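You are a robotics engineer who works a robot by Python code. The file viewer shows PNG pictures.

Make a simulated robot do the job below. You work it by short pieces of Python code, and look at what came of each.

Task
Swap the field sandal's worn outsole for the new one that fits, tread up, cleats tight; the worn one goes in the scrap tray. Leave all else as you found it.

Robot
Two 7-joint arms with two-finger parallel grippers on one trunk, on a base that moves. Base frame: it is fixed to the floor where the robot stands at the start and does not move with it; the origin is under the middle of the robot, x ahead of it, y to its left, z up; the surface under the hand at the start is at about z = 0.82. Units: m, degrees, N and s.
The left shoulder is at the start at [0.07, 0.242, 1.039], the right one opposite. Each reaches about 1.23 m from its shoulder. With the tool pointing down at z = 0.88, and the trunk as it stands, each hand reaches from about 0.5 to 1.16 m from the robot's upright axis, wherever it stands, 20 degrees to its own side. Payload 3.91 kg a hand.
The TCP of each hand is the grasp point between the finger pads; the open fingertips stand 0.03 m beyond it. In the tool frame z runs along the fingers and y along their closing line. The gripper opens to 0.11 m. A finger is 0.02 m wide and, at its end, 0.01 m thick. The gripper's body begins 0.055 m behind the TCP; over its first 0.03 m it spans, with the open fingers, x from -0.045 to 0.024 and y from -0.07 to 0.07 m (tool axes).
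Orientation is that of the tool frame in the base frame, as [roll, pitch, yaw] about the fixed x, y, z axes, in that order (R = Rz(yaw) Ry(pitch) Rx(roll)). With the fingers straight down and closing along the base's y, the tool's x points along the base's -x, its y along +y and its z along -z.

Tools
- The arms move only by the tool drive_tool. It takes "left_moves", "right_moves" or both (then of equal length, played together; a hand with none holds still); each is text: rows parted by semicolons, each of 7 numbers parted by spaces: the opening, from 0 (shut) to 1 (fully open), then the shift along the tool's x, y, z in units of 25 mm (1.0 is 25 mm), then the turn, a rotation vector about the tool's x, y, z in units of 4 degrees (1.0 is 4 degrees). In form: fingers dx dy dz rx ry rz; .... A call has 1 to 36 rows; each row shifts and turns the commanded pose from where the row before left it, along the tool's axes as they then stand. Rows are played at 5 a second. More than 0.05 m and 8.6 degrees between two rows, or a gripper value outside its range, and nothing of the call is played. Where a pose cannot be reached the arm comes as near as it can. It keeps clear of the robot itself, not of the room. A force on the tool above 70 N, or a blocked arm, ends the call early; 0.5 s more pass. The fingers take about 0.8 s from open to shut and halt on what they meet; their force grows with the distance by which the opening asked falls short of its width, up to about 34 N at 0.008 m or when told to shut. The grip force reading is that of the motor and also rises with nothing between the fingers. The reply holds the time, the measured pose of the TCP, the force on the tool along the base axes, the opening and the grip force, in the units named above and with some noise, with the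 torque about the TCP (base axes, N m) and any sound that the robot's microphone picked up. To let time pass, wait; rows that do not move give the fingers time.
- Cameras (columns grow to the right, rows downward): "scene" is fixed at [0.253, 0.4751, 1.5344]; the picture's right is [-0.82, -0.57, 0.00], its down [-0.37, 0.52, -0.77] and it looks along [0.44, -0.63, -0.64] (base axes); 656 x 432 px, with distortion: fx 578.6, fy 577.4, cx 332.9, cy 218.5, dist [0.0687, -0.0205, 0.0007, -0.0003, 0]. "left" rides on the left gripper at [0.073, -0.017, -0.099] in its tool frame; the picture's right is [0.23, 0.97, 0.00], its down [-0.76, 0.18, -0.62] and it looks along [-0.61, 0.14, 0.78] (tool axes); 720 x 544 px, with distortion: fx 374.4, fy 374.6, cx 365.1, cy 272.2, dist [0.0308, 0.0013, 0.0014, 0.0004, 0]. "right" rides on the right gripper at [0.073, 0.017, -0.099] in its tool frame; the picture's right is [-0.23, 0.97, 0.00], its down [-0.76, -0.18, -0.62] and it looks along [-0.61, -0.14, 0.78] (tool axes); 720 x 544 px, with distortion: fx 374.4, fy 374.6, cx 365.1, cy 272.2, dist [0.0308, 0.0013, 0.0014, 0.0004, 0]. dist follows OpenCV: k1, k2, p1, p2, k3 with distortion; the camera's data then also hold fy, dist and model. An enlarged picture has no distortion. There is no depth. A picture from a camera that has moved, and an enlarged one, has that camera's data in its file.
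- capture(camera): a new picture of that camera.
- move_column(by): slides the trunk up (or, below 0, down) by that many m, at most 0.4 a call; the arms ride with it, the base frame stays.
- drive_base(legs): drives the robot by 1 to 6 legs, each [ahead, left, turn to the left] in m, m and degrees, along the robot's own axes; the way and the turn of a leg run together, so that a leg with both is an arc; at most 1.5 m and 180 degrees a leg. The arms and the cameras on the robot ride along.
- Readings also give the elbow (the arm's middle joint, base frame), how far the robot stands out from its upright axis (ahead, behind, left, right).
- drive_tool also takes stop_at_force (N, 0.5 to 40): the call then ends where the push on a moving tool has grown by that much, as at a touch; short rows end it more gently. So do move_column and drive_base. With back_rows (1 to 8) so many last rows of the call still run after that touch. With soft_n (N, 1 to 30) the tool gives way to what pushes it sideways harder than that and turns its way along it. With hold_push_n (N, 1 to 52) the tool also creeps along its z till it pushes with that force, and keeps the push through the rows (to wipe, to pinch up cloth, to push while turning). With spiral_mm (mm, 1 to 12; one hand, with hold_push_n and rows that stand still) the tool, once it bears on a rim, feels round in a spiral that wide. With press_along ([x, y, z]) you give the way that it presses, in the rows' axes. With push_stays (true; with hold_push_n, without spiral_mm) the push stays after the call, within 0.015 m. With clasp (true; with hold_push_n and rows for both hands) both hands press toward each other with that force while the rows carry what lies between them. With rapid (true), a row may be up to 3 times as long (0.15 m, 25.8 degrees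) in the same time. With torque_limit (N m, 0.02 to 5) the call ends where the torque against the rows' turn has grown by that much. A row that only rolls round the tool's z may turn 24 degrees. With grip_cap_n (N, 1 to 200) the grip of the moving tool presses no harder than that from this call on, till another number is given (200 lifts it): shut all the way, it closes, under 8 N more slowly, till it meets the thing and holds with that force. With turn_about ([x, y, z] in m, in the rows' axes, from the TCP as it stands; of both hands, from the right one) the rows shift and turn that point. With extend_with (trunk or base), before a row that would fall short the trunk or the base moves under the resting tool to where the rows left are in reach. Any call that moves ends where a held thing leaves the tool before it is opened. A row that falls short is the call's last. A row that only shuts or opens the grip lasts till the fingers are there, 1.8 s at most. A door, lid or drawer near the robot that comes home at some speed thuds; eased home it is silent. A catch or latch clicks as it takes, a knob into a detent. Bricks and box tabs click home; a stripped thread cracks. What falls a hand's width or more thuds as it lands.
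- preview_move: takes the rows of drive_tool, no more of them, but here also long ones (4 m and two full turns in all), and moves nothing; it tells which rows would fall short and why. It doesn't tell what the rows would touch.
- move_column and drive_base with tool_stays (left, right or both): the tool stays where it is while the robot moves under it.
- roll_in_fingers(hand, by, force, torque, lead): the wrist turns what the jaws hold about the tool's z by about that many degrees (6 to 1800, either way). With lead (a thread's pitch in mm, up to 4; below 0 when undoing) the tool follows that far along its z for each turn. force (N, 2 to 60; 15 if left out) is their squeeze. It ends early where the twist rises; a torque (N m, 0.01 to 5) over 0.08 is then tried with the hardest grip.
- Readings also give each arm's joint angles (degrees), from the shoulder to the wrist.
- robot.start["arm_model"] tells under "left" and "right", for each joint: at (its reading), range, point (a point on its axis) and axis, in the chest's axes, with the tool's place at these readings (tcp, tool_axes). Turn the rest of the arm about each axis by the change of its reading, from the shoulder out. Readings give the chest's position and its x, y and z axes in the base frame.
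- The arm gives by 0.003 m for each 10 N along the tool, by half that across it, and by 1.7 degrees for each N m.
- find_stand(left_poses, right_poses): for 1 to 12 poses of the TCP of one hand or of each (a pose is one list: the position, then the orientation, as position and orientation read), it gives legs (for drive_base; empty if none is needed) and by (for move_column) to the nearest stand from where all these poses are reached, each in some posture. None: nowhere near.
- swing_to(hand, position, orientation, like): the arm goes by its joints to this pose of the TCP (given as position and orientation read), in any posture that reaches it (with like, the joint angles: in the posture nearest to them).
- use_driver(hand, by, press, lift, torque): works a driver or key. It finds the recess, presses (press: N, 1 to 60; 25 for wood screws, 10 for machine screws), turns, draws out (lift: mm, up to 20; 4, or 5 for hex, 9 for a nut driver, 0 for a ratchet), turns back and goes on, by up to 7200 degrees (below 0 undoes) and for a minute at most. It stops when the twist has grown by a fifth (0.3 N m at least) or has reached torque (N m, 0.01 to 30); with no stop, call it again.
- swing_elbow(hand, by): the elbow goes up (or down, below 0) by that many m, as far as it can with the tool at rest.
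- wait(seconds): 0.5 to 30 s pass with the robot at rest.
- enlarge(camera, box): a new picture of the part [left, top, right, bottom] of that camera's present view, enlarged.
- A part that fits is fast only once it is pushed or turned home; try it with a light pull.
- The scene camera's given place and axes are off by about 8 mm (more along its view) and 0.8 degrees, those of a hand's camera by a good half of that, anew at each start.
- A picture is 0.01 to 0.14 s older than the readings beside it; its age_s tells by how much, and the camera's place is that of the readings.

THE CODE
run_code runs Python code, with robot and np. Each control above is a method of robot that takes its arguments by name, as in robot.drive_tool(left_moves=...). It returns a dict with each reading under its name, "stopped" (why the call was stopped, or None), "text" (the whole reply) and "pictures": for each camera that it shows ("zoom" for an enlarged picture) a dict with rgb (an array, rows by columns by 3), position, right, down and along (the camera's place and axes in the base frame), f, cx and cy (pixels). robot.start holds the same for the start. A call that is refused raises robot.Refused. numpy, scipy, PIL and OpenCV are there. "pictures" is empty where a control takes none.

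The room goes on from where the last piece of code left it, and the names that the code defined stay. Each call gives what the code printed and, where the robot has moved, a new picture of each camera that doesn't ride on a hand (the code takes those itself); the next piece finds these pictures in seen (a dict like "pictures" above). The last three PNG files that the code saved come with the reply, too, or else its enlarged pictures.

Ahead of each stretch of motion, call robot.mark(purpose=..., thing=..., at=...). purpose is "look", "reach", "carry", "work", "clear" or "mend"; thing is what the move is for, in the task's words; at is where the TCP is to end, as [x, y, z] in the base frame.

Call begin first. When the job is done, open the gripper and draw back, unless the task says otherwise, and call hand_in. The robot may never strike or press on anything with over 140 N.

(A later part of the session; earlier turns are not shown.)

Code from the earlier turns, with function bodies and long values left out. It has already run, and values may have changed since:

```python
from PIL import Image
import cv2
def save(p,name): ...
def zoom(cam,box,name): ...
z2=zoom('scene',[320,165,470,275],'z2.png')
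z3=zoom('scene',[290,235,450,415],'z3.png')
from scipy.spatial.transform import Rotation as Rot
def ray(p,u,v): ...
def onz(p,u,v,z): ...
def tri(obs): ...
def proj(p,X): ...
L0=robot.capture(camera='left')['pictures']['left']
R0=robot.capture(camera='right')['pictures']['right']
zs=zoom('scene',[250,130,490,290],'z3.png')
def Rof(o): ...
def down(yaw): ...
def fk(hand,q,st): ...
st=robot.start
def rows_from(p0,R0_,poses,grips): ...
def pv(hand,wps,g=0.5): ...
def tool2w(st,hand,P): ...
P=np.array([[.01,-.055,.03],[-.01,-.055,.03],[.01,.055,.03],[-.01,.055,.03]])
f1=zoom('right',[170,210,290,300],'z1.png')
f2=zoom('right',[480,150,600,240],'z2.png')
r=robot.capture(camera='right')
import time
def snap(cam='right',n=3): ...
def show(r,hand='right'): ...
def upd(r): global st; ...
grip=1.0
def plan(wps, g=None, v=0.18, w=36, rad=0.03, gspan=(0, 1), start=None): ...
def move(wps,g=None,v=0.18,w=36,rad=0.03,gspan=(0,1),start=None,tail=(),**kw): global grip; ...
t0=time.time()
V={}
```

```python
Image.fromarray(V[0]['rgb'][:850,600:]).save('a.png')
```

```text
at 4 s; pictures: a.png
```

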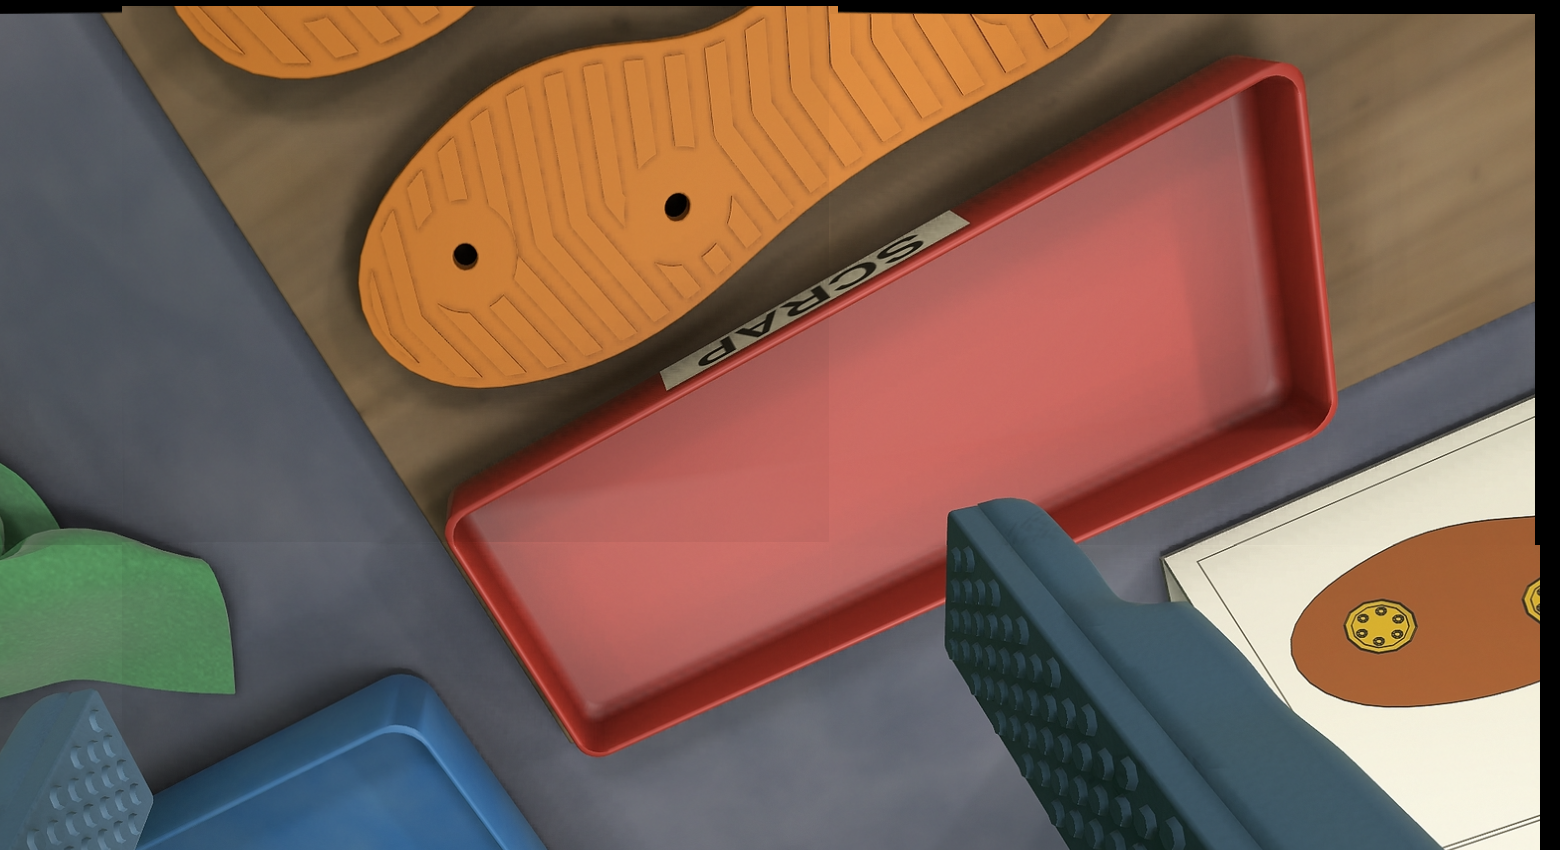

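View /workdir/runs/start0/a.png

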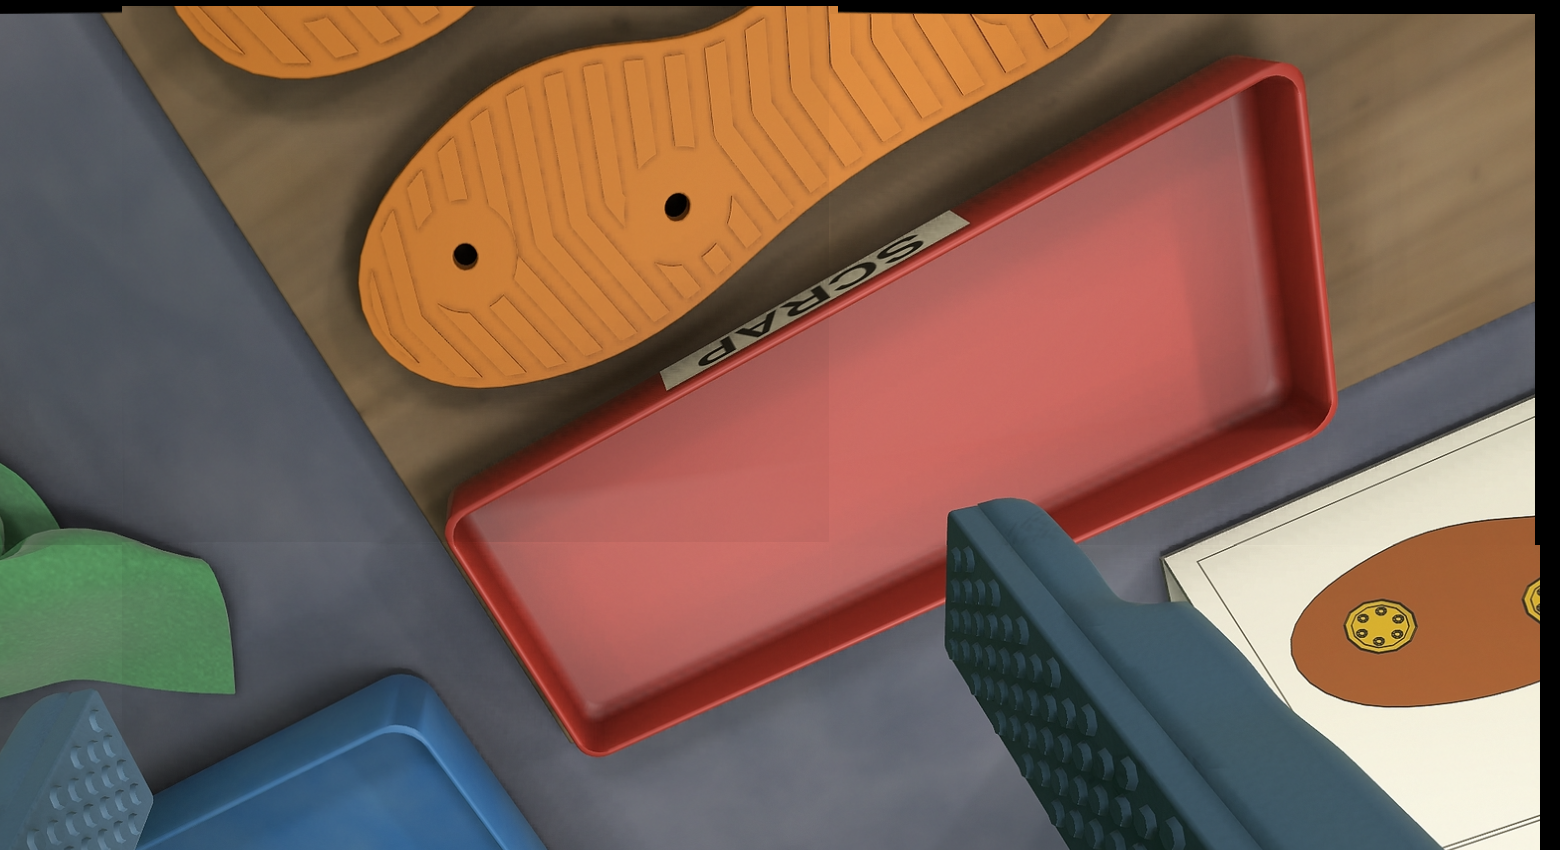

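```python
from scipy.optimize import least_squares
OBS=[];FOBS=[]
def ob(view,**kw):
    for k,uv in kw.items(): OBS.append((view,k,uv))
V['z2']=z2;V['z3']=z3;V['zs']=zs
def to3(z,uv,ref): return (ref['cx']+(uv[0]-z['cx'])*ref['f']/z['f'],ref['cy']+(uv[1]-z['cy'])*ref['f']/z['f'])
ob(0,At=(1065.5,255.5),Am=(1277,207),St=(1569,222),Sb=(1551,210),Pb=(1260,372))
ob(1,Am=(988,980),At=(849,1042.5),Ah=(1157,790),Bh=(877,596),Bm=(667,801),St=(1219,949),Sb=(1215,911),Pb=(1041,1048),bc=(381,901),ct=(1230,420),cm=(1585,204))
ob('z2',At=(283,92),Am=(208.5,156),Ah=(166,294),Bm=(467,211),Bh=(393,346),bc=(621,114))
ob('z3',ct=(371,62),cm=(311.5,122))
FOBS=[(0.11,1,-1,to3(f1,(370,118),V[0])),(0.11,-1,-1,to3(f1,(486,345),V[0])),(0.11,1,1,to3(f2,(225,120),V[0])),(0.11,-1,1,to3(f2,(218,403),V[0])),(0.0649,1,-1,(853,655)),(0.0649,-1,-1,(901,771)),(0.0649,1,1,(1360,550))]
def camR(p):
    M=np.array([p['right'],p['down'],p['along']]).T; return Rot.from_matrix(M)
def mount(p):
    Rt=Rof(p['st']['right_orientation']); return Rt.inv().apply(p['position']-p['st']['right_position']),Rt.inv()*camR(p)
print([ (mount(V[i])[0],mount(V[i])[1].as_rotvec()) for i in (0,1)])
def cor(p,c):
    R=camR(p); q=dict(p); q['position']=p['position']+R.apply(c[:3]); M=(R*Rot.from_rotvec(c[3:6])).as_matrix()
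    q['right'],q['down'],q['along']=M.T; return q
def BA(verbose=True):
    global CR,CS,PT,MT,MR,TC,VN
    hv=[k for k in V if isinstance(k,int)]
    MT=np.mean([mount(V[i])[0] for i in hv],0); MR=Rot.concatenate([mount(V[i])[1] for i in hv]).mean()
    M=MR.as_matrix(); T0=dict(position=MT,right=M[:,0],down=M[:,1],along=M[:,2],f=V[0]['f'],cx=V[0]['cx'],cy=V[0]['cy'])
    names=sorted({o[1] for o in OBS if sum(x[1]==o[1] for x in OBS)>1}); obs=[o for o in OBS if o[1] in names]
    X0=[tri([(V[v],*uv) for v,k,uv in obs if k==n])[0] for n in names]
    hv=[v for v in hv if any(o[0]==v for o in obs)]; n0=15+6*len(hv)
    def res(x):
        cams={v:(cor(cor(V[v],x[:6]),x[15+6*hv.index(v):21+6*hv.index(v)]) if v in hv else cor(V[v],x[6:12])) for v in {o[0] for o in obs}}
        X=x[n0:].reshape(-1,3)
        r=[(proj(cams[v],X[names.index(k)])[0]-uv)/1.0 for v,k,uv in obs]
        tc=cor(T0,x[:6])
        r+=[(proj(tc,[sx*(0.01+x[12]),sy*(w/2+x[13]),0.03+x[14]])[0]-uv)/2.0 for w,sx,sy,uv in FOBS]
        r+=[x[:3]/0.003,x[3:6]/0.006,x[6:9]/0.008,x[9:12]/0.012,x[12:15]/0.0005,x[15:n0]/np.tile([.0003]*3+[.0008]*3,len(hv))]
        return np.concatenate(r)
    s=least_squares(res,np.r_[np.zeros(n0),np.ravel(X0)],x_scale=1e-3,loss='soft_l1',f_scale=2)
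    x=s.x; CR=x[:6];CS=x[6:12];PT=dict(zip(names,x[n0:].reshape(-1,3)));TC=cor(T0,CR); VN={v:x[15+6*i:21+6*i] for i,v in enumerate(hv)}
    sd=np.sqrt(np.diag(np.linalg.inv(s.jac.T@s.jac)))
    print('CR',CR,sd[:6],'\nCS',CS,'fing',x[12:15],'cost',s.cost)
    if verbose:
        for i,n in enumerate(names): print(n,PT[n],sd[n0+3*i:n0+3*i+3])
        for v in hv: print('view',v,VN[v])
    r=s.fun
    for i,o in enumerate(obs+FOBS):
        if np.hypot(*r[2*i:2*i+2])>2: print('res',o,r[2*i:2*i+2])
def C(v): return cor(V[v],CR)
BA()
```

```text
[(array([ 0.0733,  0.016 , -0.0988]), array([-0.4787, -0.6035,  1.723 ])), (array([ 0.0757,  0.0164, -0.0992]), array([-0.4779, -0.6023,  1.7228]))]
CR [-0.0018 -0.0004 -0.0007  0.0054  0.0024 -0.0031] [0.0007 0.0008 0.0011 0.0046 0.0043 0.0019] 
CS [-0.0006  0.0001 -0.0091  0.0057 -0.0116 -0.0194] fing [-0.0002  0.0006  0.    ] cost 7.1742960147082195
Ah [ 0.6816 -0.1828  0.8427] [0.0017 0.0012 0.0027]
Am [ 0.7243 -0.2816  0.8413] [0.0012 0.0011 0.0017]
At [ 0.7231 -0.3485  0.8414] [0.0012 0.0012 0.0018]
Bh [ 0.5794 -0.2132  0.8441] [0.0015 0.0018 0.0038]
Bm [ 0.599  -0.3173  0.844 ] [0.0021 0.004  0.0051]
Pb [ 0.7749 -0.2929  0.8329] [0.0012 0.0012 0.002 ]
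Sb [ 0.7459 -0.1967  0.8337] [0.0012 0.0011 0.0017]
St [ 0.746  -0.197   0.8525] [0.0012 0.0011 0.0016]
bc [ 0.5793 -0.4467  0.8332] [0.003  0.0105 0.0089]
cm [ 0.5639 -0.0323  0.9204] [0.0011 0.0009 0.0028]
ct [ 0.5634 -0.0991  0.9199] [0.0012 0.0006 0.0033]
view 0 [-0.0001 -0.0001 -0.      0.0004 -0.0003 -0.0001]
view 1 [ 0.0001  0.0001  0.     -0.0003  0.0004 -0.    ]
at 4 s; pictures: none, as the robot has not moved
```

```python
print(st['text']); print(V[1]['position'])
for i in range(2):
    r=upd(robot.wait(seconds=0.5)); p=robot.capture(camera='right')['pictures']['right']; print(p['position'],p['along'],r['robot x, y, heading'],r['chest position'],r['chest axes'][2])
```

```text
time_s: 3.6
left_position: [0.49, 0.2372, 1.0388]
left_orientation: [-180.0, -0.1, -179.9]
left_force: [0.7, -0.1, 0.1]
left_moment: [0.03, -0.01, 0.02]
left_gripper_width: 0.1099
left_grasp_force: 0.1
left_joint angles: [85.7, 58.2, -56.5, 136.9, 110.8, -111.6, 82.0]
left_elbow: [0.3819, 0.6864, 1.0362]
right_position: [0.5566, -0.121, 1.0309]
right_orientation: [-179.7, 0.1, 159.8]
right_force: [0.8, -0.9, -1.2]
right_moment: [-0.03, 0.0, -0.01]
right_gripper_width: 0.0649
right_grasp_force: 0.1
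right_joint angles: [106.9, 46.3, -85.0, 127.8, -70.5, 96.4, -76.8]
right_elbow: [0.4547, -0.6074, 1.1597]
right joints allow a turn about the tool's z of: [280.0, -100.0]
trunk travel left (down, up): [-0.484, 0.456]
robot x, y, heading: [0.0028, -0.0011, -0.1]
stands out: [0.605, 0.27, 0.777, 0.689]
chest position: [0.0081, -0.0001, 1.0389]
chest axes: [[1.0, 0.0, -0.0081], [0.0, 1.0, -0.0007], [0.0081, 0.0007, 1.0]]
[ 0.4912 -0.0789  1.1299]
t 4.1 stopped None | position=[0.5566, -0.121, 1.0308] orientation=[-179.7, 0.1, 159.8] force=[0.4, -0.2, -0.9] moment=[0.0, 0.02, 0.0] gripper_width=0.0649 grasp_force=0.0 joint angles=[106.9, 46.3, -85.0, 127.8, -70.5, 96.4, -76.8] elbow=[0.4547, -0.6074, 1.1597]
[ 0.4913 -0.0788  1.1298] [ 0.5201 -0.3466 -0.7806] [0.0028, -0.0011, -0.1] [0.0081, -0.0001, 1.0388] [0.0081, 0.0008, 1.0]
t 4.6 stopped None | position=[0.5565, -0.121, 1.0309] orientation=[-179.7, 0.1, 159.8] force=[0.3, -0.1, 0.2] moment=[-0.01, 0.02, 0.02] gripper_width=0.0649 grasp_force=0.1 joint angles=[106.9, 46.3, -85.0, 127.8, -70.5, 96.4, -76.8] elbow=[0.4547, -0.6074, 1.1597]
[ 0.4912 -0.0788  1.1298] [ 0.5202 -0.3465 -0.7806] [0.0028, -0.0011, -0.1] [0.0081, -0.0001, 1.0388] [0.0081, 0.0008, 1.0]
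at 5 s; pictures: scene
```

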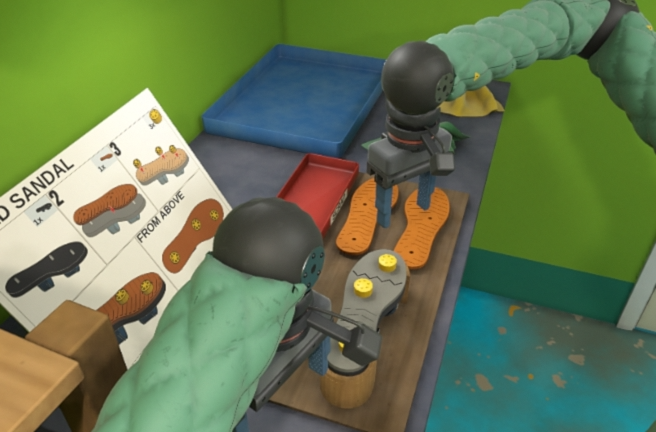

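```python
p=robot.capture(camera='left')['pictures']['left']; print({k:v for k,v in p.items() if k!='rgb'}); print({k:v for k,v in L0.items() if k!='rgb'})
NT=np.array([0.073,0.017,-0.099])
for i in (0,1):
    s_=V[i]['st']; Rt=camR(V[i])*MR.inv(); print(V[i]['position']-Rt.apply(NT),Rt.as_euler('xyz',degrees=True),s_['right_position'],s_['right_orientation'])
    a,b,c=fk('right',s_['right_joint angles'],s_); print(a,c[3],s_['right_elbow'])
```

```text
{'position': array([0.4156, 0.2208, 1.137 ]), 'right': array([-0.2277,  0.9737, -0.    ]), 'down': array([0.7622, 0.1782, 0.6223]), 'along': array([ 0.606 ,  0.1418, -0.7827]), 'f': 374.4, 'cx': 365.1, 'cy': 272.2, 'fy': 374.6, 'dist': array([0.0308, 0.0013, 0.0014, 0.0004, 0.    ]), 'model': 'radial', 'age_s': 0.055}
{'position': array([0.4159, 0.2194, 1.1386]), 'right': array([-0.2288,  0.9734,  0.0004]), 'down': array([0.761 , 0.1786, 0.6236]), 'along': array([ 0.607 ,  0.143 , -0.7818]), 'f': 374.4, 'cx': 365.1, 'cy': 272.2, 'fy': 374.6, 'dist': array([0.0308, 0.0013, 0.0014, 0.0004, 0.    ]), 'model': 'radial', 'age_s': 0.028}
[ 0.7213 -0.3365  1.1315] [-179.9945   -0.0662  179.9882] [0.7215, -0.3355, 1.1317] [180.0, -0.1, -180.0]
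[ 0.7126 -0.3362  1.139 ] [ 0.4053 -0.664   1.1068] [0.4081, -0.6641, 1.1058]
[ 0.5538 -0.1206  1.0311] [-179.7055    0.0661  159.8117] [0.5566, -0.121, 1.0309] [-179.7, 0.1, 159.8]
[ 0.5468 -0.1215  1.0359] [ 0.4515 -0.6077  1.1598] [0.4547, -0.6074, 1.1597]
at 5 s; pictures: none, as the robot has not moved
```

```python
def fixview(p):
    # pose prior: mean of the TCP reading and of the picture's own place
    if 'raw' not in p: p['raw']=p['position'].copy()
    Rt=camR(p)*MR.inv(); p['Rt']=Rt
    p['tcp']=0.5*(p['raw']-Rt.apply(NT))+0.5*np.array(p['st']['right_position']); p['position']=p['tcp']+Rt.apply(NT); return p
for i in (0,1): fixview(V[i])
MR0=MR
def BA(verbose=True):
    global CR,CS,PT,TC,VN
    hv=[k for k in V if isinstance(k,int)]
    M=MR0.as_matrix(); T0=dict(position=NT,right=M[:,0],down=M[:,1],along=M[:,2],f=V[0]['f'],cx=V[0]['cx'],cy=V[0]['cy'])
    names=sorted({o[1] for o in OBS if sum(x[1]==o[1] for x in OBS)>1}); obs=[o for o in OBS if o[1] in names]
    X0=[tri([(V[v],*uv) for v,k,uv in obs if k==n])[0] for n in names]
    hv=[v for v in hv if any(o[0]==v for o in obs)]; n0=15+6*len(hv)
    vs=list(dict.fromkeys(o[0] for o in obs)); obs=[o for v in vs for o in obs if o[0]==v]
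    idx={v:[names.index(o[1]) for o in obs if o[0]==v] for v in vs}; uv={v:np.array([o[2] for o in obs if o[0]==v],float) for v in vs}
    FW=np.array([f[:3] for f in FOBS]);FU=np.array([f[3] for f in FOBS])
    def res(x):
        X=x[n0:].reshape(-1,3); r=[]
        for v in vs:
            c=cor(cor(V[v],x[15+6*hv.index(v):21+6*hv.index(v)]),x[:6]) if v in hv else cor(V[v],x[6:12])
            r.append((proj(c,X[idx[v]])-uv[v]).ravel())
        r.append((proj(cor(T0,x[:6]),np.c_[FW[:,1]*(0.01+x[12]),FW[:,2]*(FW[:,0]/2+x[13]),np.full(len(FW),0.03+x[14])])-FU).ravel()/2)
        r+=[x[:3]/0.003,x[3:6]/0.006,x[6:9]/0.008,x[9:12]/0.012,x[12:15]/0.0005,x[15:n0]/np.tile([.0008]*3+[.0012]*3,len(hv))]
        return np.concatenate(r)
    s=least_squares(res,np.r_[np.zeros(n0),np.ravel(X0)],x_scale=1e-3,loss='soft_l1',f_scale=2)
    x=s.x; CR=x[:6];CS=x[6:12];PT=dict(zip(names,x[n0:].reshape(-1,3)));TC=cor(T0,CR); VN={v:x[15+6*i:21+6*i] for i,v in enumerate(hv)}
    sd=np.sqrt(np.diag(np.linalg.inv(s.jac.T@s.jac)))
    print('CR',CR,sd[:6],'\nCS',CS,'fing',x[12:15],'cost',s.cost)
    if verbose:
        for i,n in enumerate(names):
            if verbose is True or n in verbose: print(n,PT[n],sd[n0+3*i:n0+3*i+3])
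        for v in hv[-3:]: print('view',v,VN[v],'tcp',tcp(v)[0])
    r=s.fun
    for i,o in enumerate(obs+FOBS):
        if np.hypot(*r[2*i:2*i+2])>2: print('res',o,r[2*i:2*i+2])
def C(v): return cor(cor(V[v],VN.get(v,np.zeros(6))),CR)
def tcp(v):
    q=cor(V[v],VN.get(v,np.zeros(6))); Rt=camR(q)*MR0.inv(); return q['position']-Rt.apply(NT),Rt
def ortho(p,c,z,half,res=0.0002):
    # top-down picture: right = +x, up = +y
    hx,hy=(half,half) if np.isscalar(half) else half
    xs=c[0]+np.arange(-hx,hx,res); ys=c[1]-np.arange(-hy,hy,res); X,Y=np.meshgrid(xs,ys)
    uv=proj(p,np.c_[X.ravel(),Y.ravel(),np.full(X.size,z)]).astype(np.float32)
    return cv2.remap(p['rgb'],uv[:,0].reshape(X.shape),uv[:,1].reshape(X.shape),cv2.INTER_LINEAR)
BA()
def poly(p,pts,z):
    Q=np.array([onz(p,*q,z)[:2] for q in pts]); s=least_squares(lambda x:np.linalg.norm(Q-x[:2],axis=1)-x[2],[*Q.mean(0),0.015],x_scale=1e-3)
    a=np.arctan2(*(Q-s.x[:2]).T[::-1]); print('centre',s.x[:2],'R',s.x[2],'vertex angle',np.degrees(np.angle(np.exp(12j*a).sum()))/12,'rms',s.fun.std()); return s.x
poly(C(1),[(1207,347),(1245,345),(1281,364),(1303,397),(1302,437),(1282,471),(1249,490),(1213,492),(1179,476),(1159,446),(1156,407),(1174,370)],PT['ct'][2])
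poly(C(1),[(1622,109),(1658,131),(1672,174),(1663,224),(1633,266),(1591,291),(1549,295),(1515,275),(1499,236),(1504,187),(1533,143),(1576,113)],PT['cm'][2])
Image.fromarray(ortho(C(1),[0.56,-0.07],PT['ct'][2],0.07)).save('a.png')
```

```text
CR [-0.0026 -0.0018 -0.0013  0.003   0.0002 -0.002 ] [0.0007 0.0008 0.0011 0.0047 0.0044 0.0021] 
CS [-0.0009  0.0002 -0.0064  0.0068 -0.0102 -0.0182] fing [-0.0003  0.0005  0.    ] cost 6.079685332612741
Ah [ 0.6809 -0.1836  0.8439] [0.0018 0.0014 0.0029]
Am [ 0.7233 -0.2823  0.8425] [0.0014 0.0013 0.0021]
At [ 0.722  -0.349   0.8428] [0.0014 0.0014 0.0023]
Bh [ 0.5789 -0.2135  0.8454] [0.0016 0.0019 0.0039]
Bm [ 0.5982 -0.3171  0.8456] [0.0022 0.0041 0.0052]
Pb [ 0.7738 -0.2937  0.8343] [0.0015 0.0014 0.0024]
Sb [ 0.7451 -0.1977  0.8348] [0.0015 0.0013 0.0022]
St [ 0.7451 -0.1981  0.8535] [0.0015 0.0013 0.0021]
bc [ 0.5784 -0.4465  0.8347] [0.003  0.0104 0.0088]
cm [ 0.5638 -0.0333  0.9211] [0.0013 0.0011 0.0029]
ct [ 0.5631 -0.0997  0.9208] [0.0014 0.0009 0.0034]
view 0 [-0.0001 -0.0003 -0.0001  0.0003 -0.0001  0.    ] tcp [ 0.7211 -0.3361  1.1315]
view 1 [ 0.0002  0.0002  0.0001 -0.0002  0.0002  0.    ] tcp [ 0.5555 -0.1208  1.0311]
centre [ 0.5634 -0.0999] R 0.013901753186362865 vertex angle -13.360773953061384 rms 0.00023969747907826396
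centre [ 0.564  -0.0335] R 0.013941390301486277 vertex angle -13.44028546300188 rms 0.00010968927817653049
at 5 s; pictures: a.png
```

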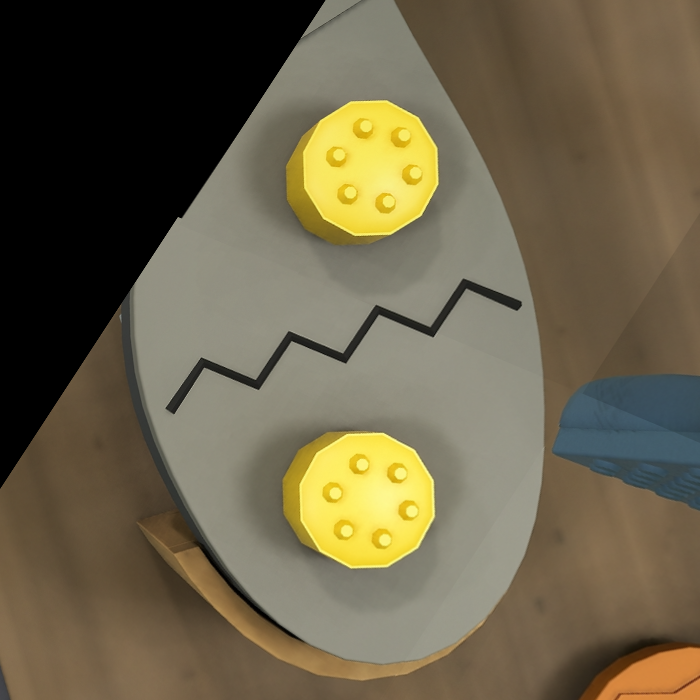

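```python
def look(show_=True,crop=(560,0,1900,1100)):
    k=max(v for v in V if isinstance(v,int))+1; V[k]=fixview(snap())
    print('view',k,'tcp prior',V[k]['tcp'],'cam-derived',V[k]['raw']-V[k]['Rt'].apply(NT))
    if show_: Image.fromarray(V[k]['rgb'][crop[1]:crop[3],crop[0]:crop[2]]).save('v.png'); print('crop origin',crop[:2])
    return k
robot.mark(purpose='reach',thing='toe cleat',at=[0.5634,-0.0999,0.965])
move([[0.5634,-0.0999,0.965,121.6]],g=0.42,start=tcp(1))
look()
```

```text
t 6.6 stopped None | position=[0.565, -0.0988, 0.9665] orientation=[179.9, -0.1, 121.8] force=[0.3, 0.2, 0.1] moment=[-0.01, -0.01, 0.02] gripper_width=0.046 grasp_force=0.2 joint angles=[105.2, 44.3, -91.3, 128.5, -76.1, 90.3, -37.7] elbow=[0.4692, -0.5922, 1.147]
  > right joints allow a turn about the tool's z of: [230.0, -130.0]
view 2 tcp prior [ 0.5651 -0.0992  0.9655] cam-derived [ 0.5652 -0.0996  0.9645]
crop origin (560, 0)
at 7 s; pictures: scene, v.png
```

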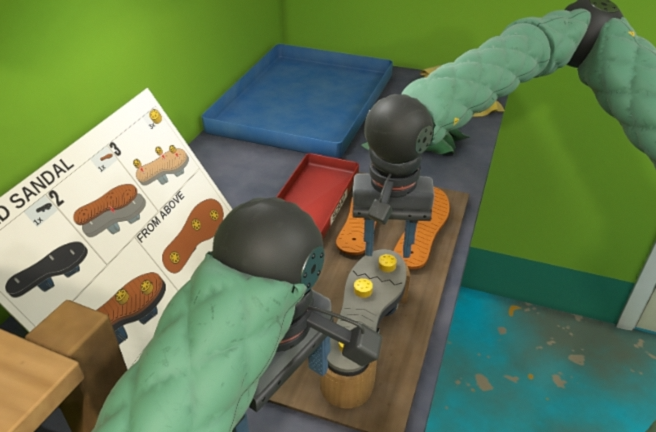

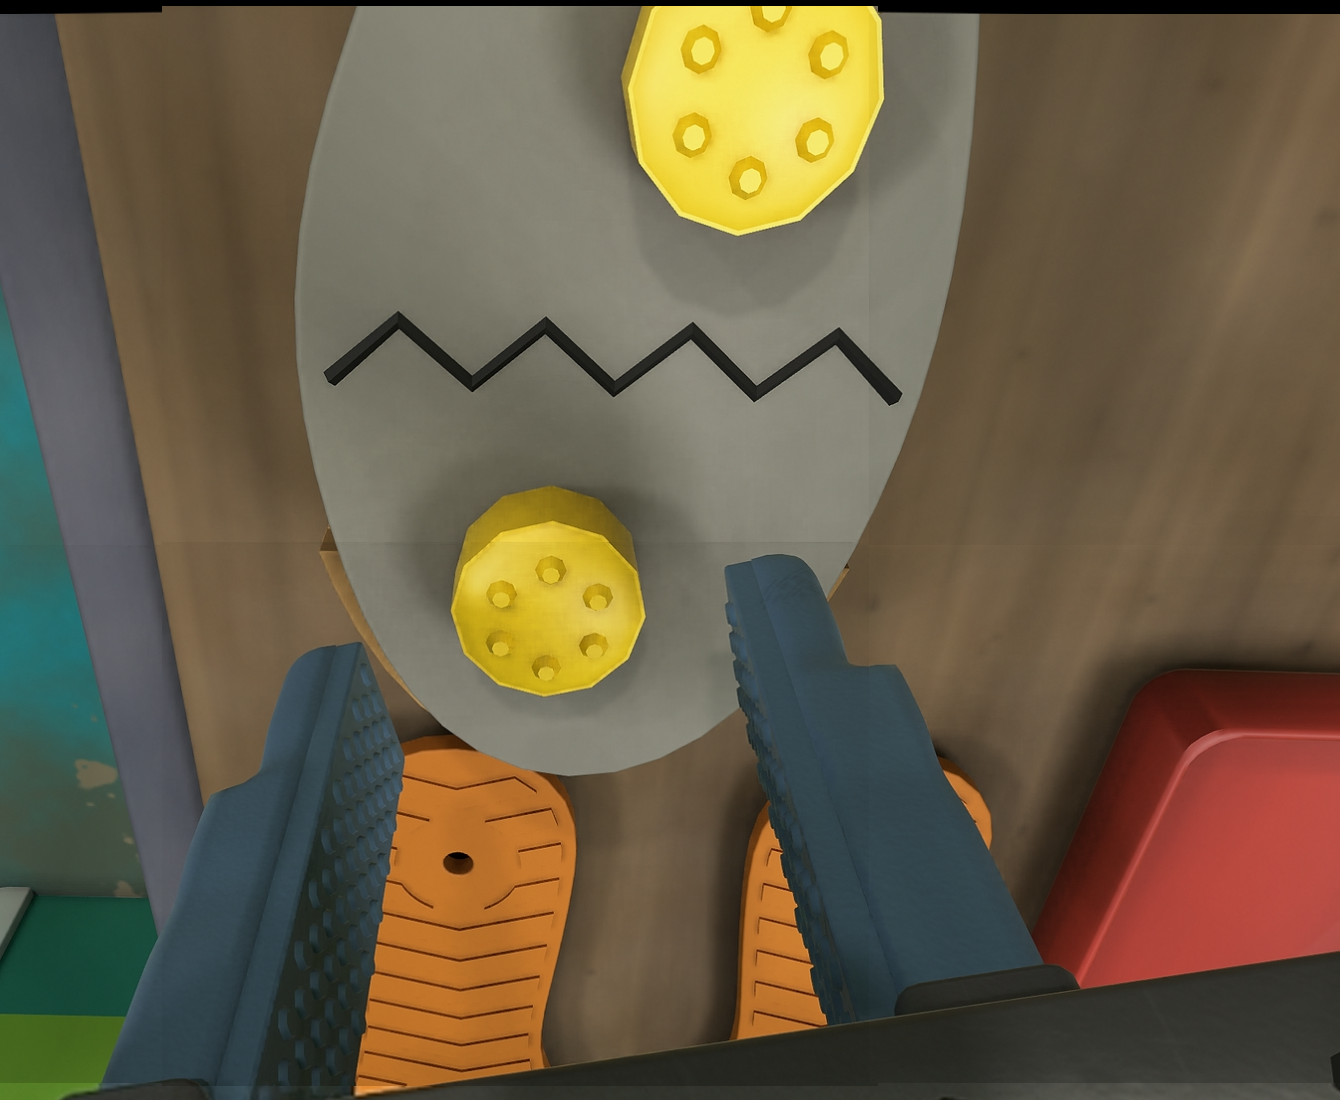

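```python
def obc(view,dx=560,dy=0,**kw): ob(view,**{k:(u+dx,v+dy) for k,(u,v) in kw.items()})
ob(1,k1=(1285,153),k2=(1282,242),k3=(1361,234),k4=(1355,316),k5=(1431,309),k6=(1423,384),k7=(1496,377),t1=(1261,394),t2=(1272,435),t3=(1242,466),t4=(1202,460),t5=(1189,420),t6=(1219,386),m6=(1587,158),m2=(1635,218),m3=(1594,258),m4=(1551,249),m5=(1547,200),door=(70,398))
obc(2,k1=(398,312),k2=(472,391),k3=(545,317),k4=(614,397),k5=(693,322),k6=(754,402),k7=(839,327),t1=(551,575),t2=(598,602),t3=(594,651),t4=(546,673),t5=(500,649),t6=(501,600),m6=(702,51),m2=(832,56),m3=(817,142),m4=(750,180),m5=(693,137),Bh=(458,863),door=(33,890))
FOBS+=[(0.046,1,-1,(361+560,641)),(0.046,-1,-1,(404+560,755)),(0.046,1,1,(724+560,565))]
p1=[(1207,347),(1245,345),(1281,364),(1303,397),(1302,437),(1282,471),(1249,490),(1213,492),(1179,476),(1159,446),(1156,407),(1174,370)]
p2=[(u+560,v) for u,v in [(503,530),(553,521),(602,533),(637,569),(645,616),(630,659),(592,687),(544,696),(498,685),(463,654),(451,611),(466,564)]]
OBS=[o for o in OBS if not(o[0]==1 and o[1]=='ct')]
for v,pp in ((1,p1),(2,p2)):
    x=poly(C(v),pp,0.921); ob(v,ct=tuple(proj(C(v),[*x[:2],0.921])[0]))
BA()
poly(C(2),p2,PT['ct'][2])
a=onz(C(2),553+560,521,PT['ct'][2])
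for h in (0.012,0.013,0.014,0.015,0.016): print(h,proj(C(2),a-[0,0,h])-[560,0])
```

```text
centre [ 0.5633 -0.0999] R 0.013890157892011888 vertex angle -13.360773953066714 rms 0.0002394975501349251
centre [ 0.5643 -0.0988] R 0.013951035468517564 vertex angle -13.296592597714591 rms 0.000126493443603499
CR [-0.003  -0.0019 -0.0016  0.0013  0.0031 -0.0008] [0.0005 0.0007 0.0009 0.0038 0.0031 0.0018] 
CS [ 0.0001  0.0012 -0.0087  0.008  -0.0122 -0.0145] fing [-0.0003  0.0007  0.    ] cost 15.736328661291598
Ah [ 0.6821 -0.1832  0.8436] [0.0014 0.0012 0.0022]
Am [ 0.724  -0.2816  0.843 ] [0.0012 0.0011 0.0018]
At [ 0.7227 -0.3482  0.8431] [0.0012 0.0012 0.0019]
Bh [ 0.5798 -0.2134  0.8442] [0.001  0.0016 0.0027]
Bm [ 0.5995 -0.3179  0.8441] [0.0017 0.0037 0.0041]
Pb [ 0.7745 -0.2929  0.8349] [0.0013 0.0012 0.002 ]
Sb [ 0.7458 -0.1969  0.8356] [0.0013 0.001  0.0018]
St [ 0.7457 -0.1973  0.8543] [0.0013 0.001  0.0018]
bc [ 0.5803 -0.45    0.8311] [0.0026 0.0096 0.0078]
cm [ 0.5645 -0.0327  0.9206] [0.0009 0.0007 0.002 ]
ct [ 0.5641 -0.0996  0.9201] [0.0008 0.0008 0.0019]
door [ 0.2409 -1.1439 -0.0041] [0.015  0.0474 0.0507]
k1 [ 0.5332 -0.0704  0.9079] [0.0007 0.0007 0.002 ]
k2 [ 0.5453 -0.0772  0.9074] [0.0007 0.0007 0.002 ]
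k3 [ 0.5517 -0.0648  0.9081] [0.0008 0.0007 0.0021]
k4 [ 0.564  -0.0716  0.9077] [0.0008 0.0007 0.0021]
k5 [ 0.5705 -0.0592  0.9076] [0.0009 0.0007 0.0021]
k6 [ 0.5824 -0.0659  0.9081] [0.001  0.0007 0.0021]
k7 [ 0.5891 -0.0535  0.9075] [0.001  0.0007 0.0022]
m2 [ 0.5702 -0.0271  0.9234] [0.0009 0.0007 0.0021]
m3 [ 0.5724 -0.0346  0.9232] [0.0009 0.0007 0.0021]
m4 [ 0.567  -0.0402  0.9234] [0.0009 0.0007 0.002 ]
m5 [ 0.5593 -0.0384  0.924 ] [0.0008 0.0007 0.002 ]
m6 [ 0.5571 -0.0311  0.9238] [0.0008 0.0007 0.0021]
t1 [ 0.5617 -0.0921  0.9238] [0.0008 0.0007 0.0019]
t2 [ 0.5693 -0.0939  0.9239] [0.0008 0.0007 0.0019]
t3 [ 0.5715 -0.1014  0.9239] [0.0009 0.0008 0.0019]
t4 [ 0.5662 -0.107   0.9239] [0.0008 0.0008 0.0019]
t5 [ 0.5586 -0.1054  0.9238] [0.0008 0.0008 0.0019]
t6 [ 0.5563 -0.0978  0.924 ] [0.0008 0.0007 0.0019]
view 0 [-0.     -0.0001 -0.      0.0002 -0.0001  0.0001] tcp [ 0.7213 -0.336   1.1315]
view 1 [0.0005 0.0003 0.0002 0.0001 0.0003 0.0002] tcp [ 0.5558 -0.1206  1.031 ]
view 2 [-0.0005  0.      0.0001 -0.0004 -0.0001  0.0001] tcp [ 0.5646 -0.0995  0.9655]
res (0.046, -1, -1, (964, 755)) [0.7816 1.9607]
centre [ 0.5641 -0.0996] R 0.014075449418414043 vertex angle -13.29830902445692 rms 0.00012559445808551343
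0.012 [[551.7465 486.5827]]
0.013 [[551.6486 483.8943]]
0.014 [[551.5516 481.2316]]
0.015 [[551.4555 478.5943]]
0.016 [[551.3604 475.982 ]]
at 7 s; pictures: none, as the robot has not moved
```

```python
robot.mark(purpose='reach',thing='toe cleat',at=[0.5641,-0.0996,0.9402])
move([[0.5641,-0.0996,0.9402,121.7]],g=0.33,v=0.06,start=tcp(2))
robot.mark(purpose='work',thing='toe cleat',at=[0.5641,-0.0996,0.9422])
r=upd(robot.roll_in_fingers(hand='right',by=-360,force=25,torque=0.8,lead=-2))
look()
```

```text
t 7.9 stopped None | position=[0.5635, -0.0983, 0.9404] orientation=[-179.8, -0.1, 121.8] force=[-0.3, 0.1, -0.3] moment=[-0.03, -0.01, 0.03] gripper_width=0.0357 grasp_force=0.1 joint angles=[103.3, 44.4, -92.3, 129.2, -78.5, 89.4, -37.3] elbow=[0.4707, -0.5957, 1.1361]
  > right joints allow a turn about the tool's z of: [210.0, -130.0]
t 33.0 stopped None | position=[0.5662, -0.0995, 0.942] orientation=[-179.7, -0.4, 121.9] force=[-0.3, 0.6, 0.3] moment=[-0.02, -0.03, 0.0] gripper_width=0.0413 grasp_force=0.0 joint angles=[87.1, 43.0, -74.2, 128.8, -82.8, 101.9, -35.6] elbow=[0.49, -0.5876, 1.0296]
  > fingers rolled: -360.0
  > strokes: 4
view 3 tcp prior [ 0.5656 -0.0996  0.9423] cam-derived [ 0.565  -0.0997  0.9427]
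crop origin (560, 0)
at 33 s; pictures: scene, v.png
```

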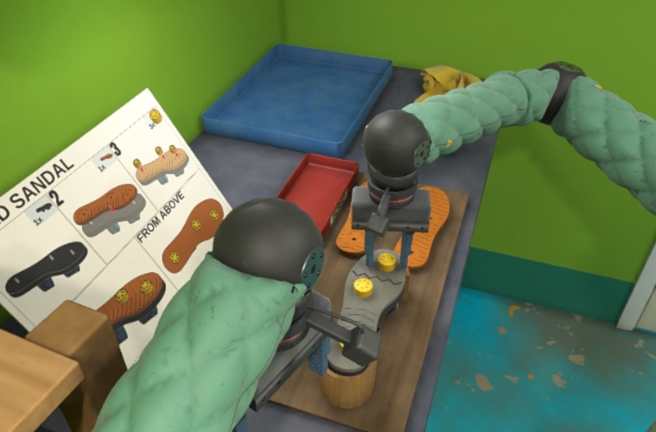

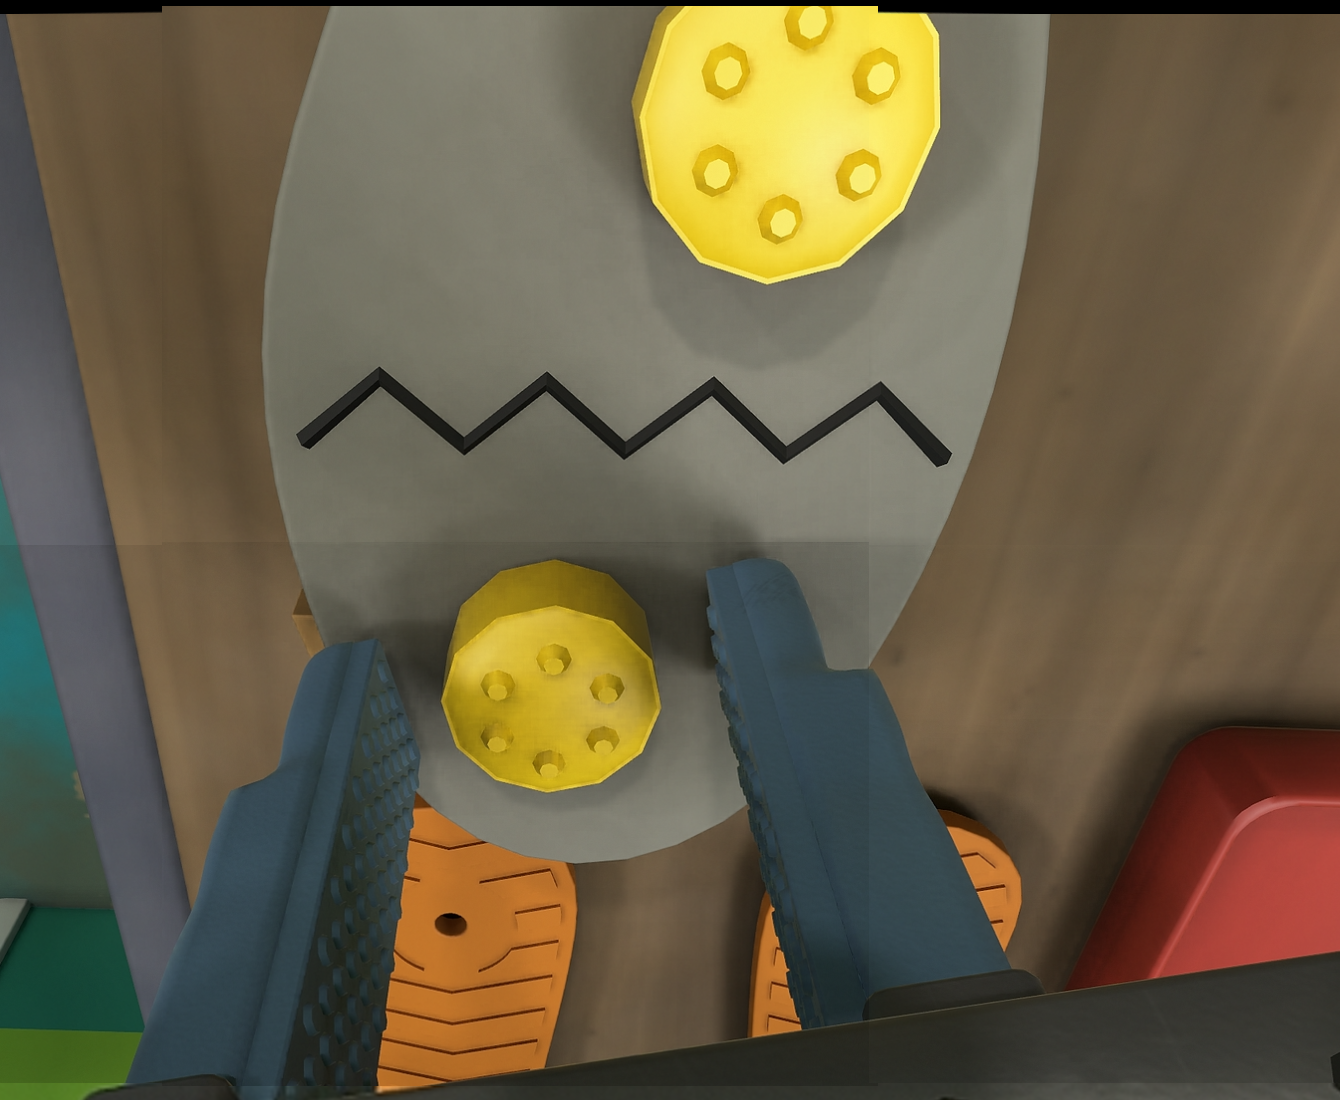

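```python
obc(3,k1=(379,366),k2=(464,455),k3=(547,372),k4=(624,460),k5=(714,376),k6=(783,464),k7=(881,381),m6=(728,73),m2=(881,78),m3=(862,178),m4=(783,223),m5=(717,174),Bh=(450.5,924.5),door=(26,900))
FOBS+=[(0.0413,1,-1,(378+560,638)),(0.0413,1,1,(706+560,570))]
BA(['ct','cm','k4'])
def onaxis(p,uv,xy):
    o,d=ray(p,*uv); t=((np.array(xy[:2])-o[:2])@d[:2])/(d[:2]@d[:2]); X=o+t*d; return X
n3=[(554,666),(608,695),(603,747),(549,770),(497,744),(497,692)]
for k,uv in zip(['t1','t2','t3','t4','t5','t6'],n3): print(onaxis(C(3),(uv[0]+560,uv[1]),PT[k])-PT[k])
```

```text
CR [-0.0033 -0.0019 -0.0019  0.0015  0.0045 -0.0003] [0.0005 0.0006 0.0008 0.0036 0.0029 0.0017] 
CS [ 0.0007  0.0013 -0.0089  0.0081 -0.0129 -0.0133] fing [-0.0003  0.0008  0.    ] cost 31.58371391460662
cm [ 0.5646 -0.0326  0.9204] [0.0007 0.0006 0.0017]
ct [ 0.5642 -0.0997  0.9198] [0.0006 0.0007 0.0016]
k4 [ 0.5642 -0.0716  0.9075] [0.0006 0.0006 0.0017]
view 1 [0.0004 0.0005 0.0004 0.0003 0.0003 0.0001] tcp [ 0.5559 -0.1208  1.0309]
view 2 [-0.0003  0.0001  0.0002  0.0001 -0.0003 -0.0006] tcp [ 0.5648 -0.0995  0.9654]
view 3 [-0.0002 -0.0002 -0.0004 -0.0006  0.0003  0.001 ] tcp [ 0.5653 -0.0993  0.9426]
res (2, 'k2', (1032, 391)) [0.7349 1.8688]
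res (0.046, -1, -1, (964, 755)) [0.6589 2.0141]
[0.0004 0.0002 0.0016]
[0.0005 0.0002 0.0015]
[0.0005 0.0002 0.0014]
[0.0005 0.0002 0.0012]
[0.0006 0.0002 0.0012]
[0.0005 0.0001 0.0014]
at 33 s; pictures: none, as the robot has not moved
```

```python
robot.mark(purpose='work',thing='toe cleat',at=[0.565,-0.0994,0.947])
r=upd(robot.roll_in_fingers(hand='right',by=-1080,force=15,torque=0.8,lead=-1.5))
look()
```

```text
t 79.7 stopped it has come off its thread and is still held | position=[0.5645, -0.0997, 0.9518] orientation=[179.3, -0.3, -128.0] force=[-0.3, 0.3, -0.3] moment=[0.05, 0.0, -0.01] gripper_width=0.0265 grasp_force=13.2 joint angles=[87.0, 42.9, -73.6, 128.8, -82.3, 102.4, -145.6] elbow=[0.4912, -0.5828, 1.0355]
  > fingers rolled: -830.0
  > strokes: 6
  > stopped: it has come off its thread and is still held
view 4 tcp prior [ 0.5645 -0.1002  0.9519] cam-derived [ 0.5645 -0.1008  0.952 ]
crop origin (560, 0)
at 80 s; pictures: scene, v.png
```

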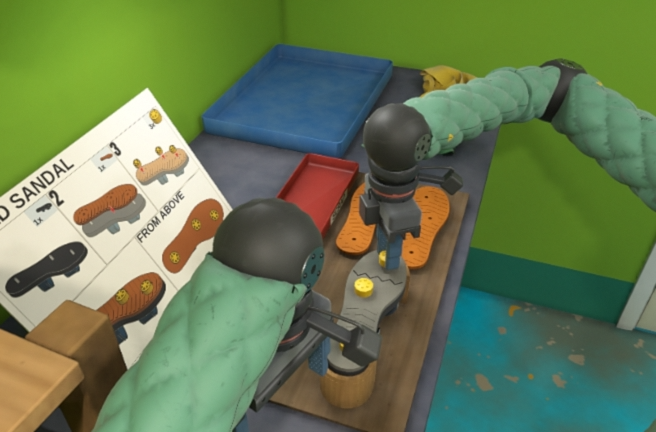

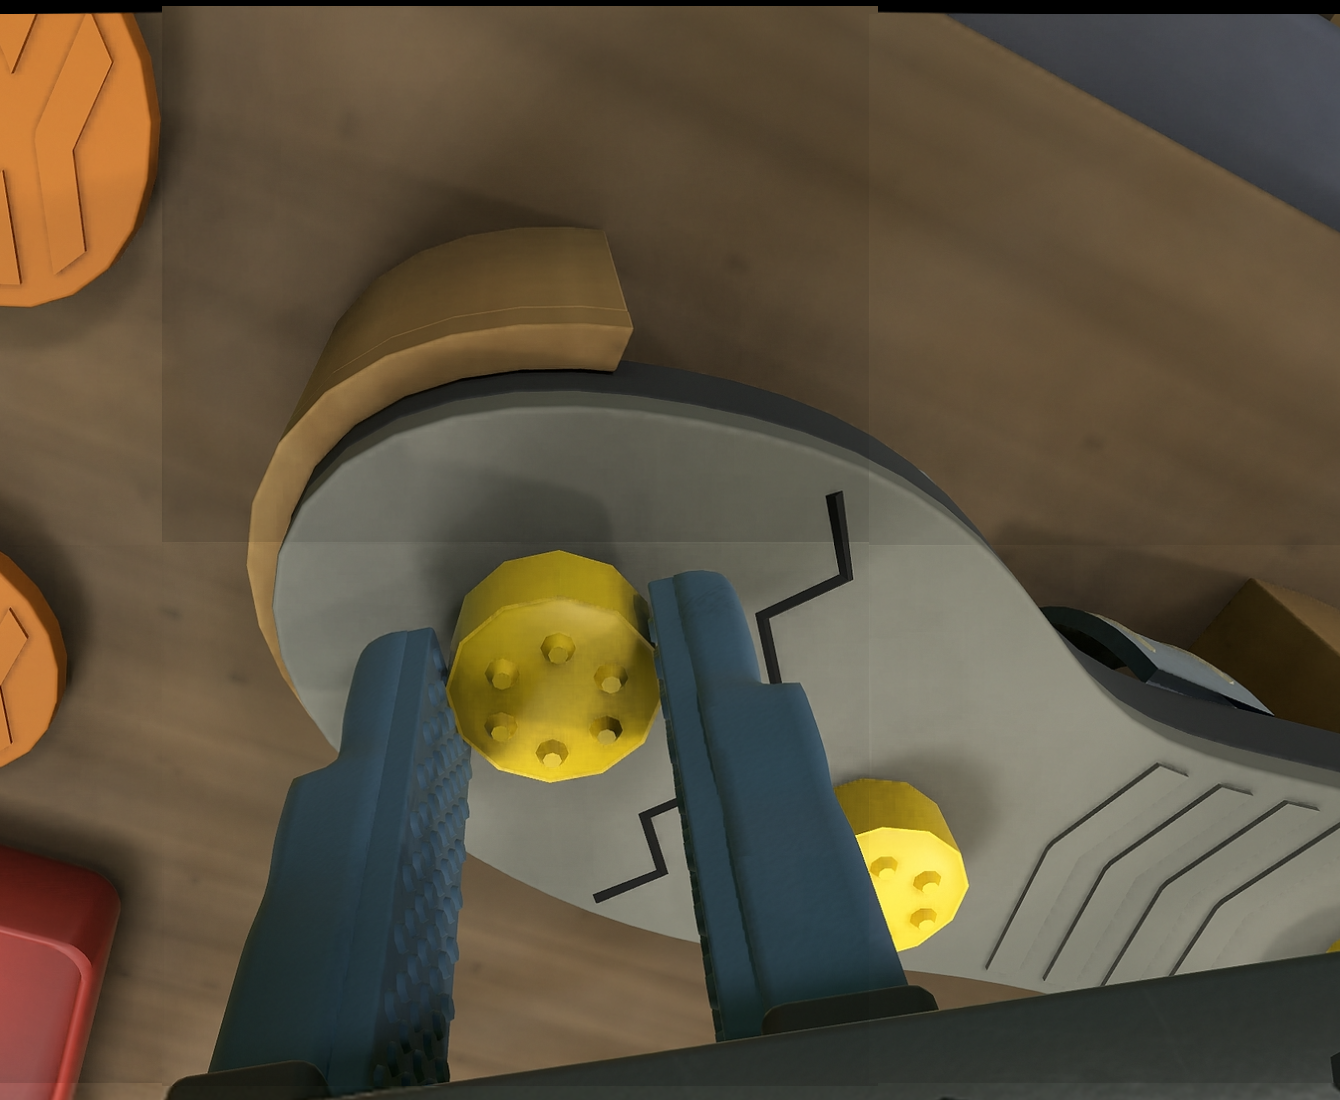

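```python
obc(4,k1=(853,580),k2=(755,615),k6=(638,814),k7=(668,874),m5=(886,870),m6=(930,886),co=(633,328),ci=(615,371),cf=(603,229))
ob(1,cf=(1072,202),co=(1064,268),ci=(1087,287)); obc(2,co=(319,550)); obc(3,co=(292,615))
FOBS+=[(0.0265,1,-1,(434+560,627)),(0.0265,1,1,(648+560,582))]
BA(['ct','cm','k4','co','ci','cf','Ah','Bh','Sb'])
def intool(uvs,R=0.00785):
    # six nub tips of a held cleat -> centre in the tool frame
    for z in (0.014,0.015,0.016,0.017):
        Q=np.array([onz(TC,u+560,v,z) for u,v in uvs]); print(z,Q.mean(0),np.linalg.norm(Q-Q.mean(0),axis=1).mean())
Q=np.array([PT['t%d'%i] for i in range(1,7)]); print(Q.mean(0),np.linalg.norm(Q-Q.mean(0),axis=1).mean())
intool([(558,654),(611,685),(607,737),(552,760),(500,733),(501,680)])
```

```text
CR [-0.003  -0.002  -0.0019  0.0005  0.003  -0.0009] [0.0004 0.0006 0.0007 0.0032 0.0023 0.0016] 
CS [-0.0004  0.002  -0.0093  0.0089 -0.0117 -0.014 ] fing [-0.0003  0.0008  0.    ] cost 43.9459832409598
Ah [ 0.6822 -0.1836  0.8434] [0.0012 0.001  0.0019]
Bh [ 0.5799 -0.2139  0.8438] [0.0007 0.0012 0.0019]
Sb [ 0.7456 -0.1972  0.8357] [0.0012 0.0008 0.0016]
cf [ 0.5297 -0.1145  0.8295] [0.0005 0.0005 0.0025]
ci [ 0.5349 -0.1127  0.8952] [0.0005 0.0005 0.0015]
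cm [ 0.5646 -0.0328  0.9203] [0.0006 0.0006 0.0015]
co [ 0.5296 -0.1142  0.8935] [0.0005 0.0005 0.0013]
ct [ 0.5643 -0.0999  0.9197] [0.0005 0.0005 0.0013]
k4 [ 0.5644 -0.0718  0.9071] [0.0005 0.0005 0.0013]
view 2 [-0.0003  0.0002  0.0001 -0.0001 -0.0004 -0.0003] tcp [ 0.5648 -0.0995  0.9655]
view 3 [-0.0002 -0.0001 -0.0004 -0.0009  0.0004  0.0006] tcp [ 0.5654 -0.0994  0.9427]
view 4 [ 0.0001 -0.0001  0.0002 -0.0003  0.0001 -0.0003] tcp [ 0.5645 -0.1001  0.9517]
res (1, 'co', (1064, 268)) [ 1.542  -3.5543]
res (2, 'k2', (1032, 391)) [1.1219 2.1408]
res (0.046, -1, -1, (964, 755)) [0.6683 1.9708]
[ 0.5641 -0.0999  0.9234] 0.007829914555509089
0.014 [0.004  0.0006 0.014 ] 0.007514730676025319
0.015 [0.0033 0.0005 0.015 ] 0.007581074582588234
0.016 [0.0027 0.0004 0.016 ] 0.007647418489151149
0.017 [0.002  0.0002 0.017 ] 0.007713762395714067
at 80 s; pictures: none, as the robot has not moved
```

```python
grip=0.0
P1=[0.69,-0.045];P2=[0.673,0.012];P3=[0.656,0.069]
robot.mark(purpose='carry',thing='toe cleat',at=[*P1,0.865])
move([[0.5645,-0.1001,0.985,228],[*P1,0.965,196.7],[*P1,0.873,196.7]],v=0.15,start=tcp(4))
move([[*P1,0.857,196.7]],v=0.012,stop_at_force=3)
look()
```

```text
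t 82.3 stopped None | position=[0.691, -0.045, 0.8721] orientation=[-180.0, 0.1, -163.1] force=[-1.0, 0.0, -0.1] moment=[0.03, 0.02, 0.03] gripper_width=0.0262 grasp_force=32.7 joint angles=[87.7, 35.0, -84.1, 112.1, -90.5, 94.8, -119.8] elbow=[0.5343, -0.5242, 1.0255]
  > right joints allow a turn about the tool's z of: [290.0, -50.0]
t 84.3 stopped stopped in row 7 (right hand): the force on the tool changed by as much as was asked; the commanded pose now lies on the row's line, as far along as the tool got | position=[0.6909, -0.0451, 0.8649] orientation=[-180.0, 0.0, -163.1] force=[0.5, 0.5, 1.1] moment=[-0.01, 0.05, 0.04] gripper_width=0.0262 grasp_force=32.3 joint angles=[87.2, 35.1, -84.4, 112.3, -91.1, 94.4, -119.8] elbow=[0.5337, -0.5247, 1.0239]
  > right joints allow a turn about the tool's z of: [290.0, -50.0]
  > stopped in row 7 (right hand): the force on the tool changed by as much as was asked; the commanded pose now lies on the row's line, as far along as the tool got
view 5 tcp prior [ 0.6899 -0.0452  0.8642] cam-derived [ 0.6889 -0.0453  0.8635]
crop origin (560, 0)
at 84 s; pictures: scene, v.png
```

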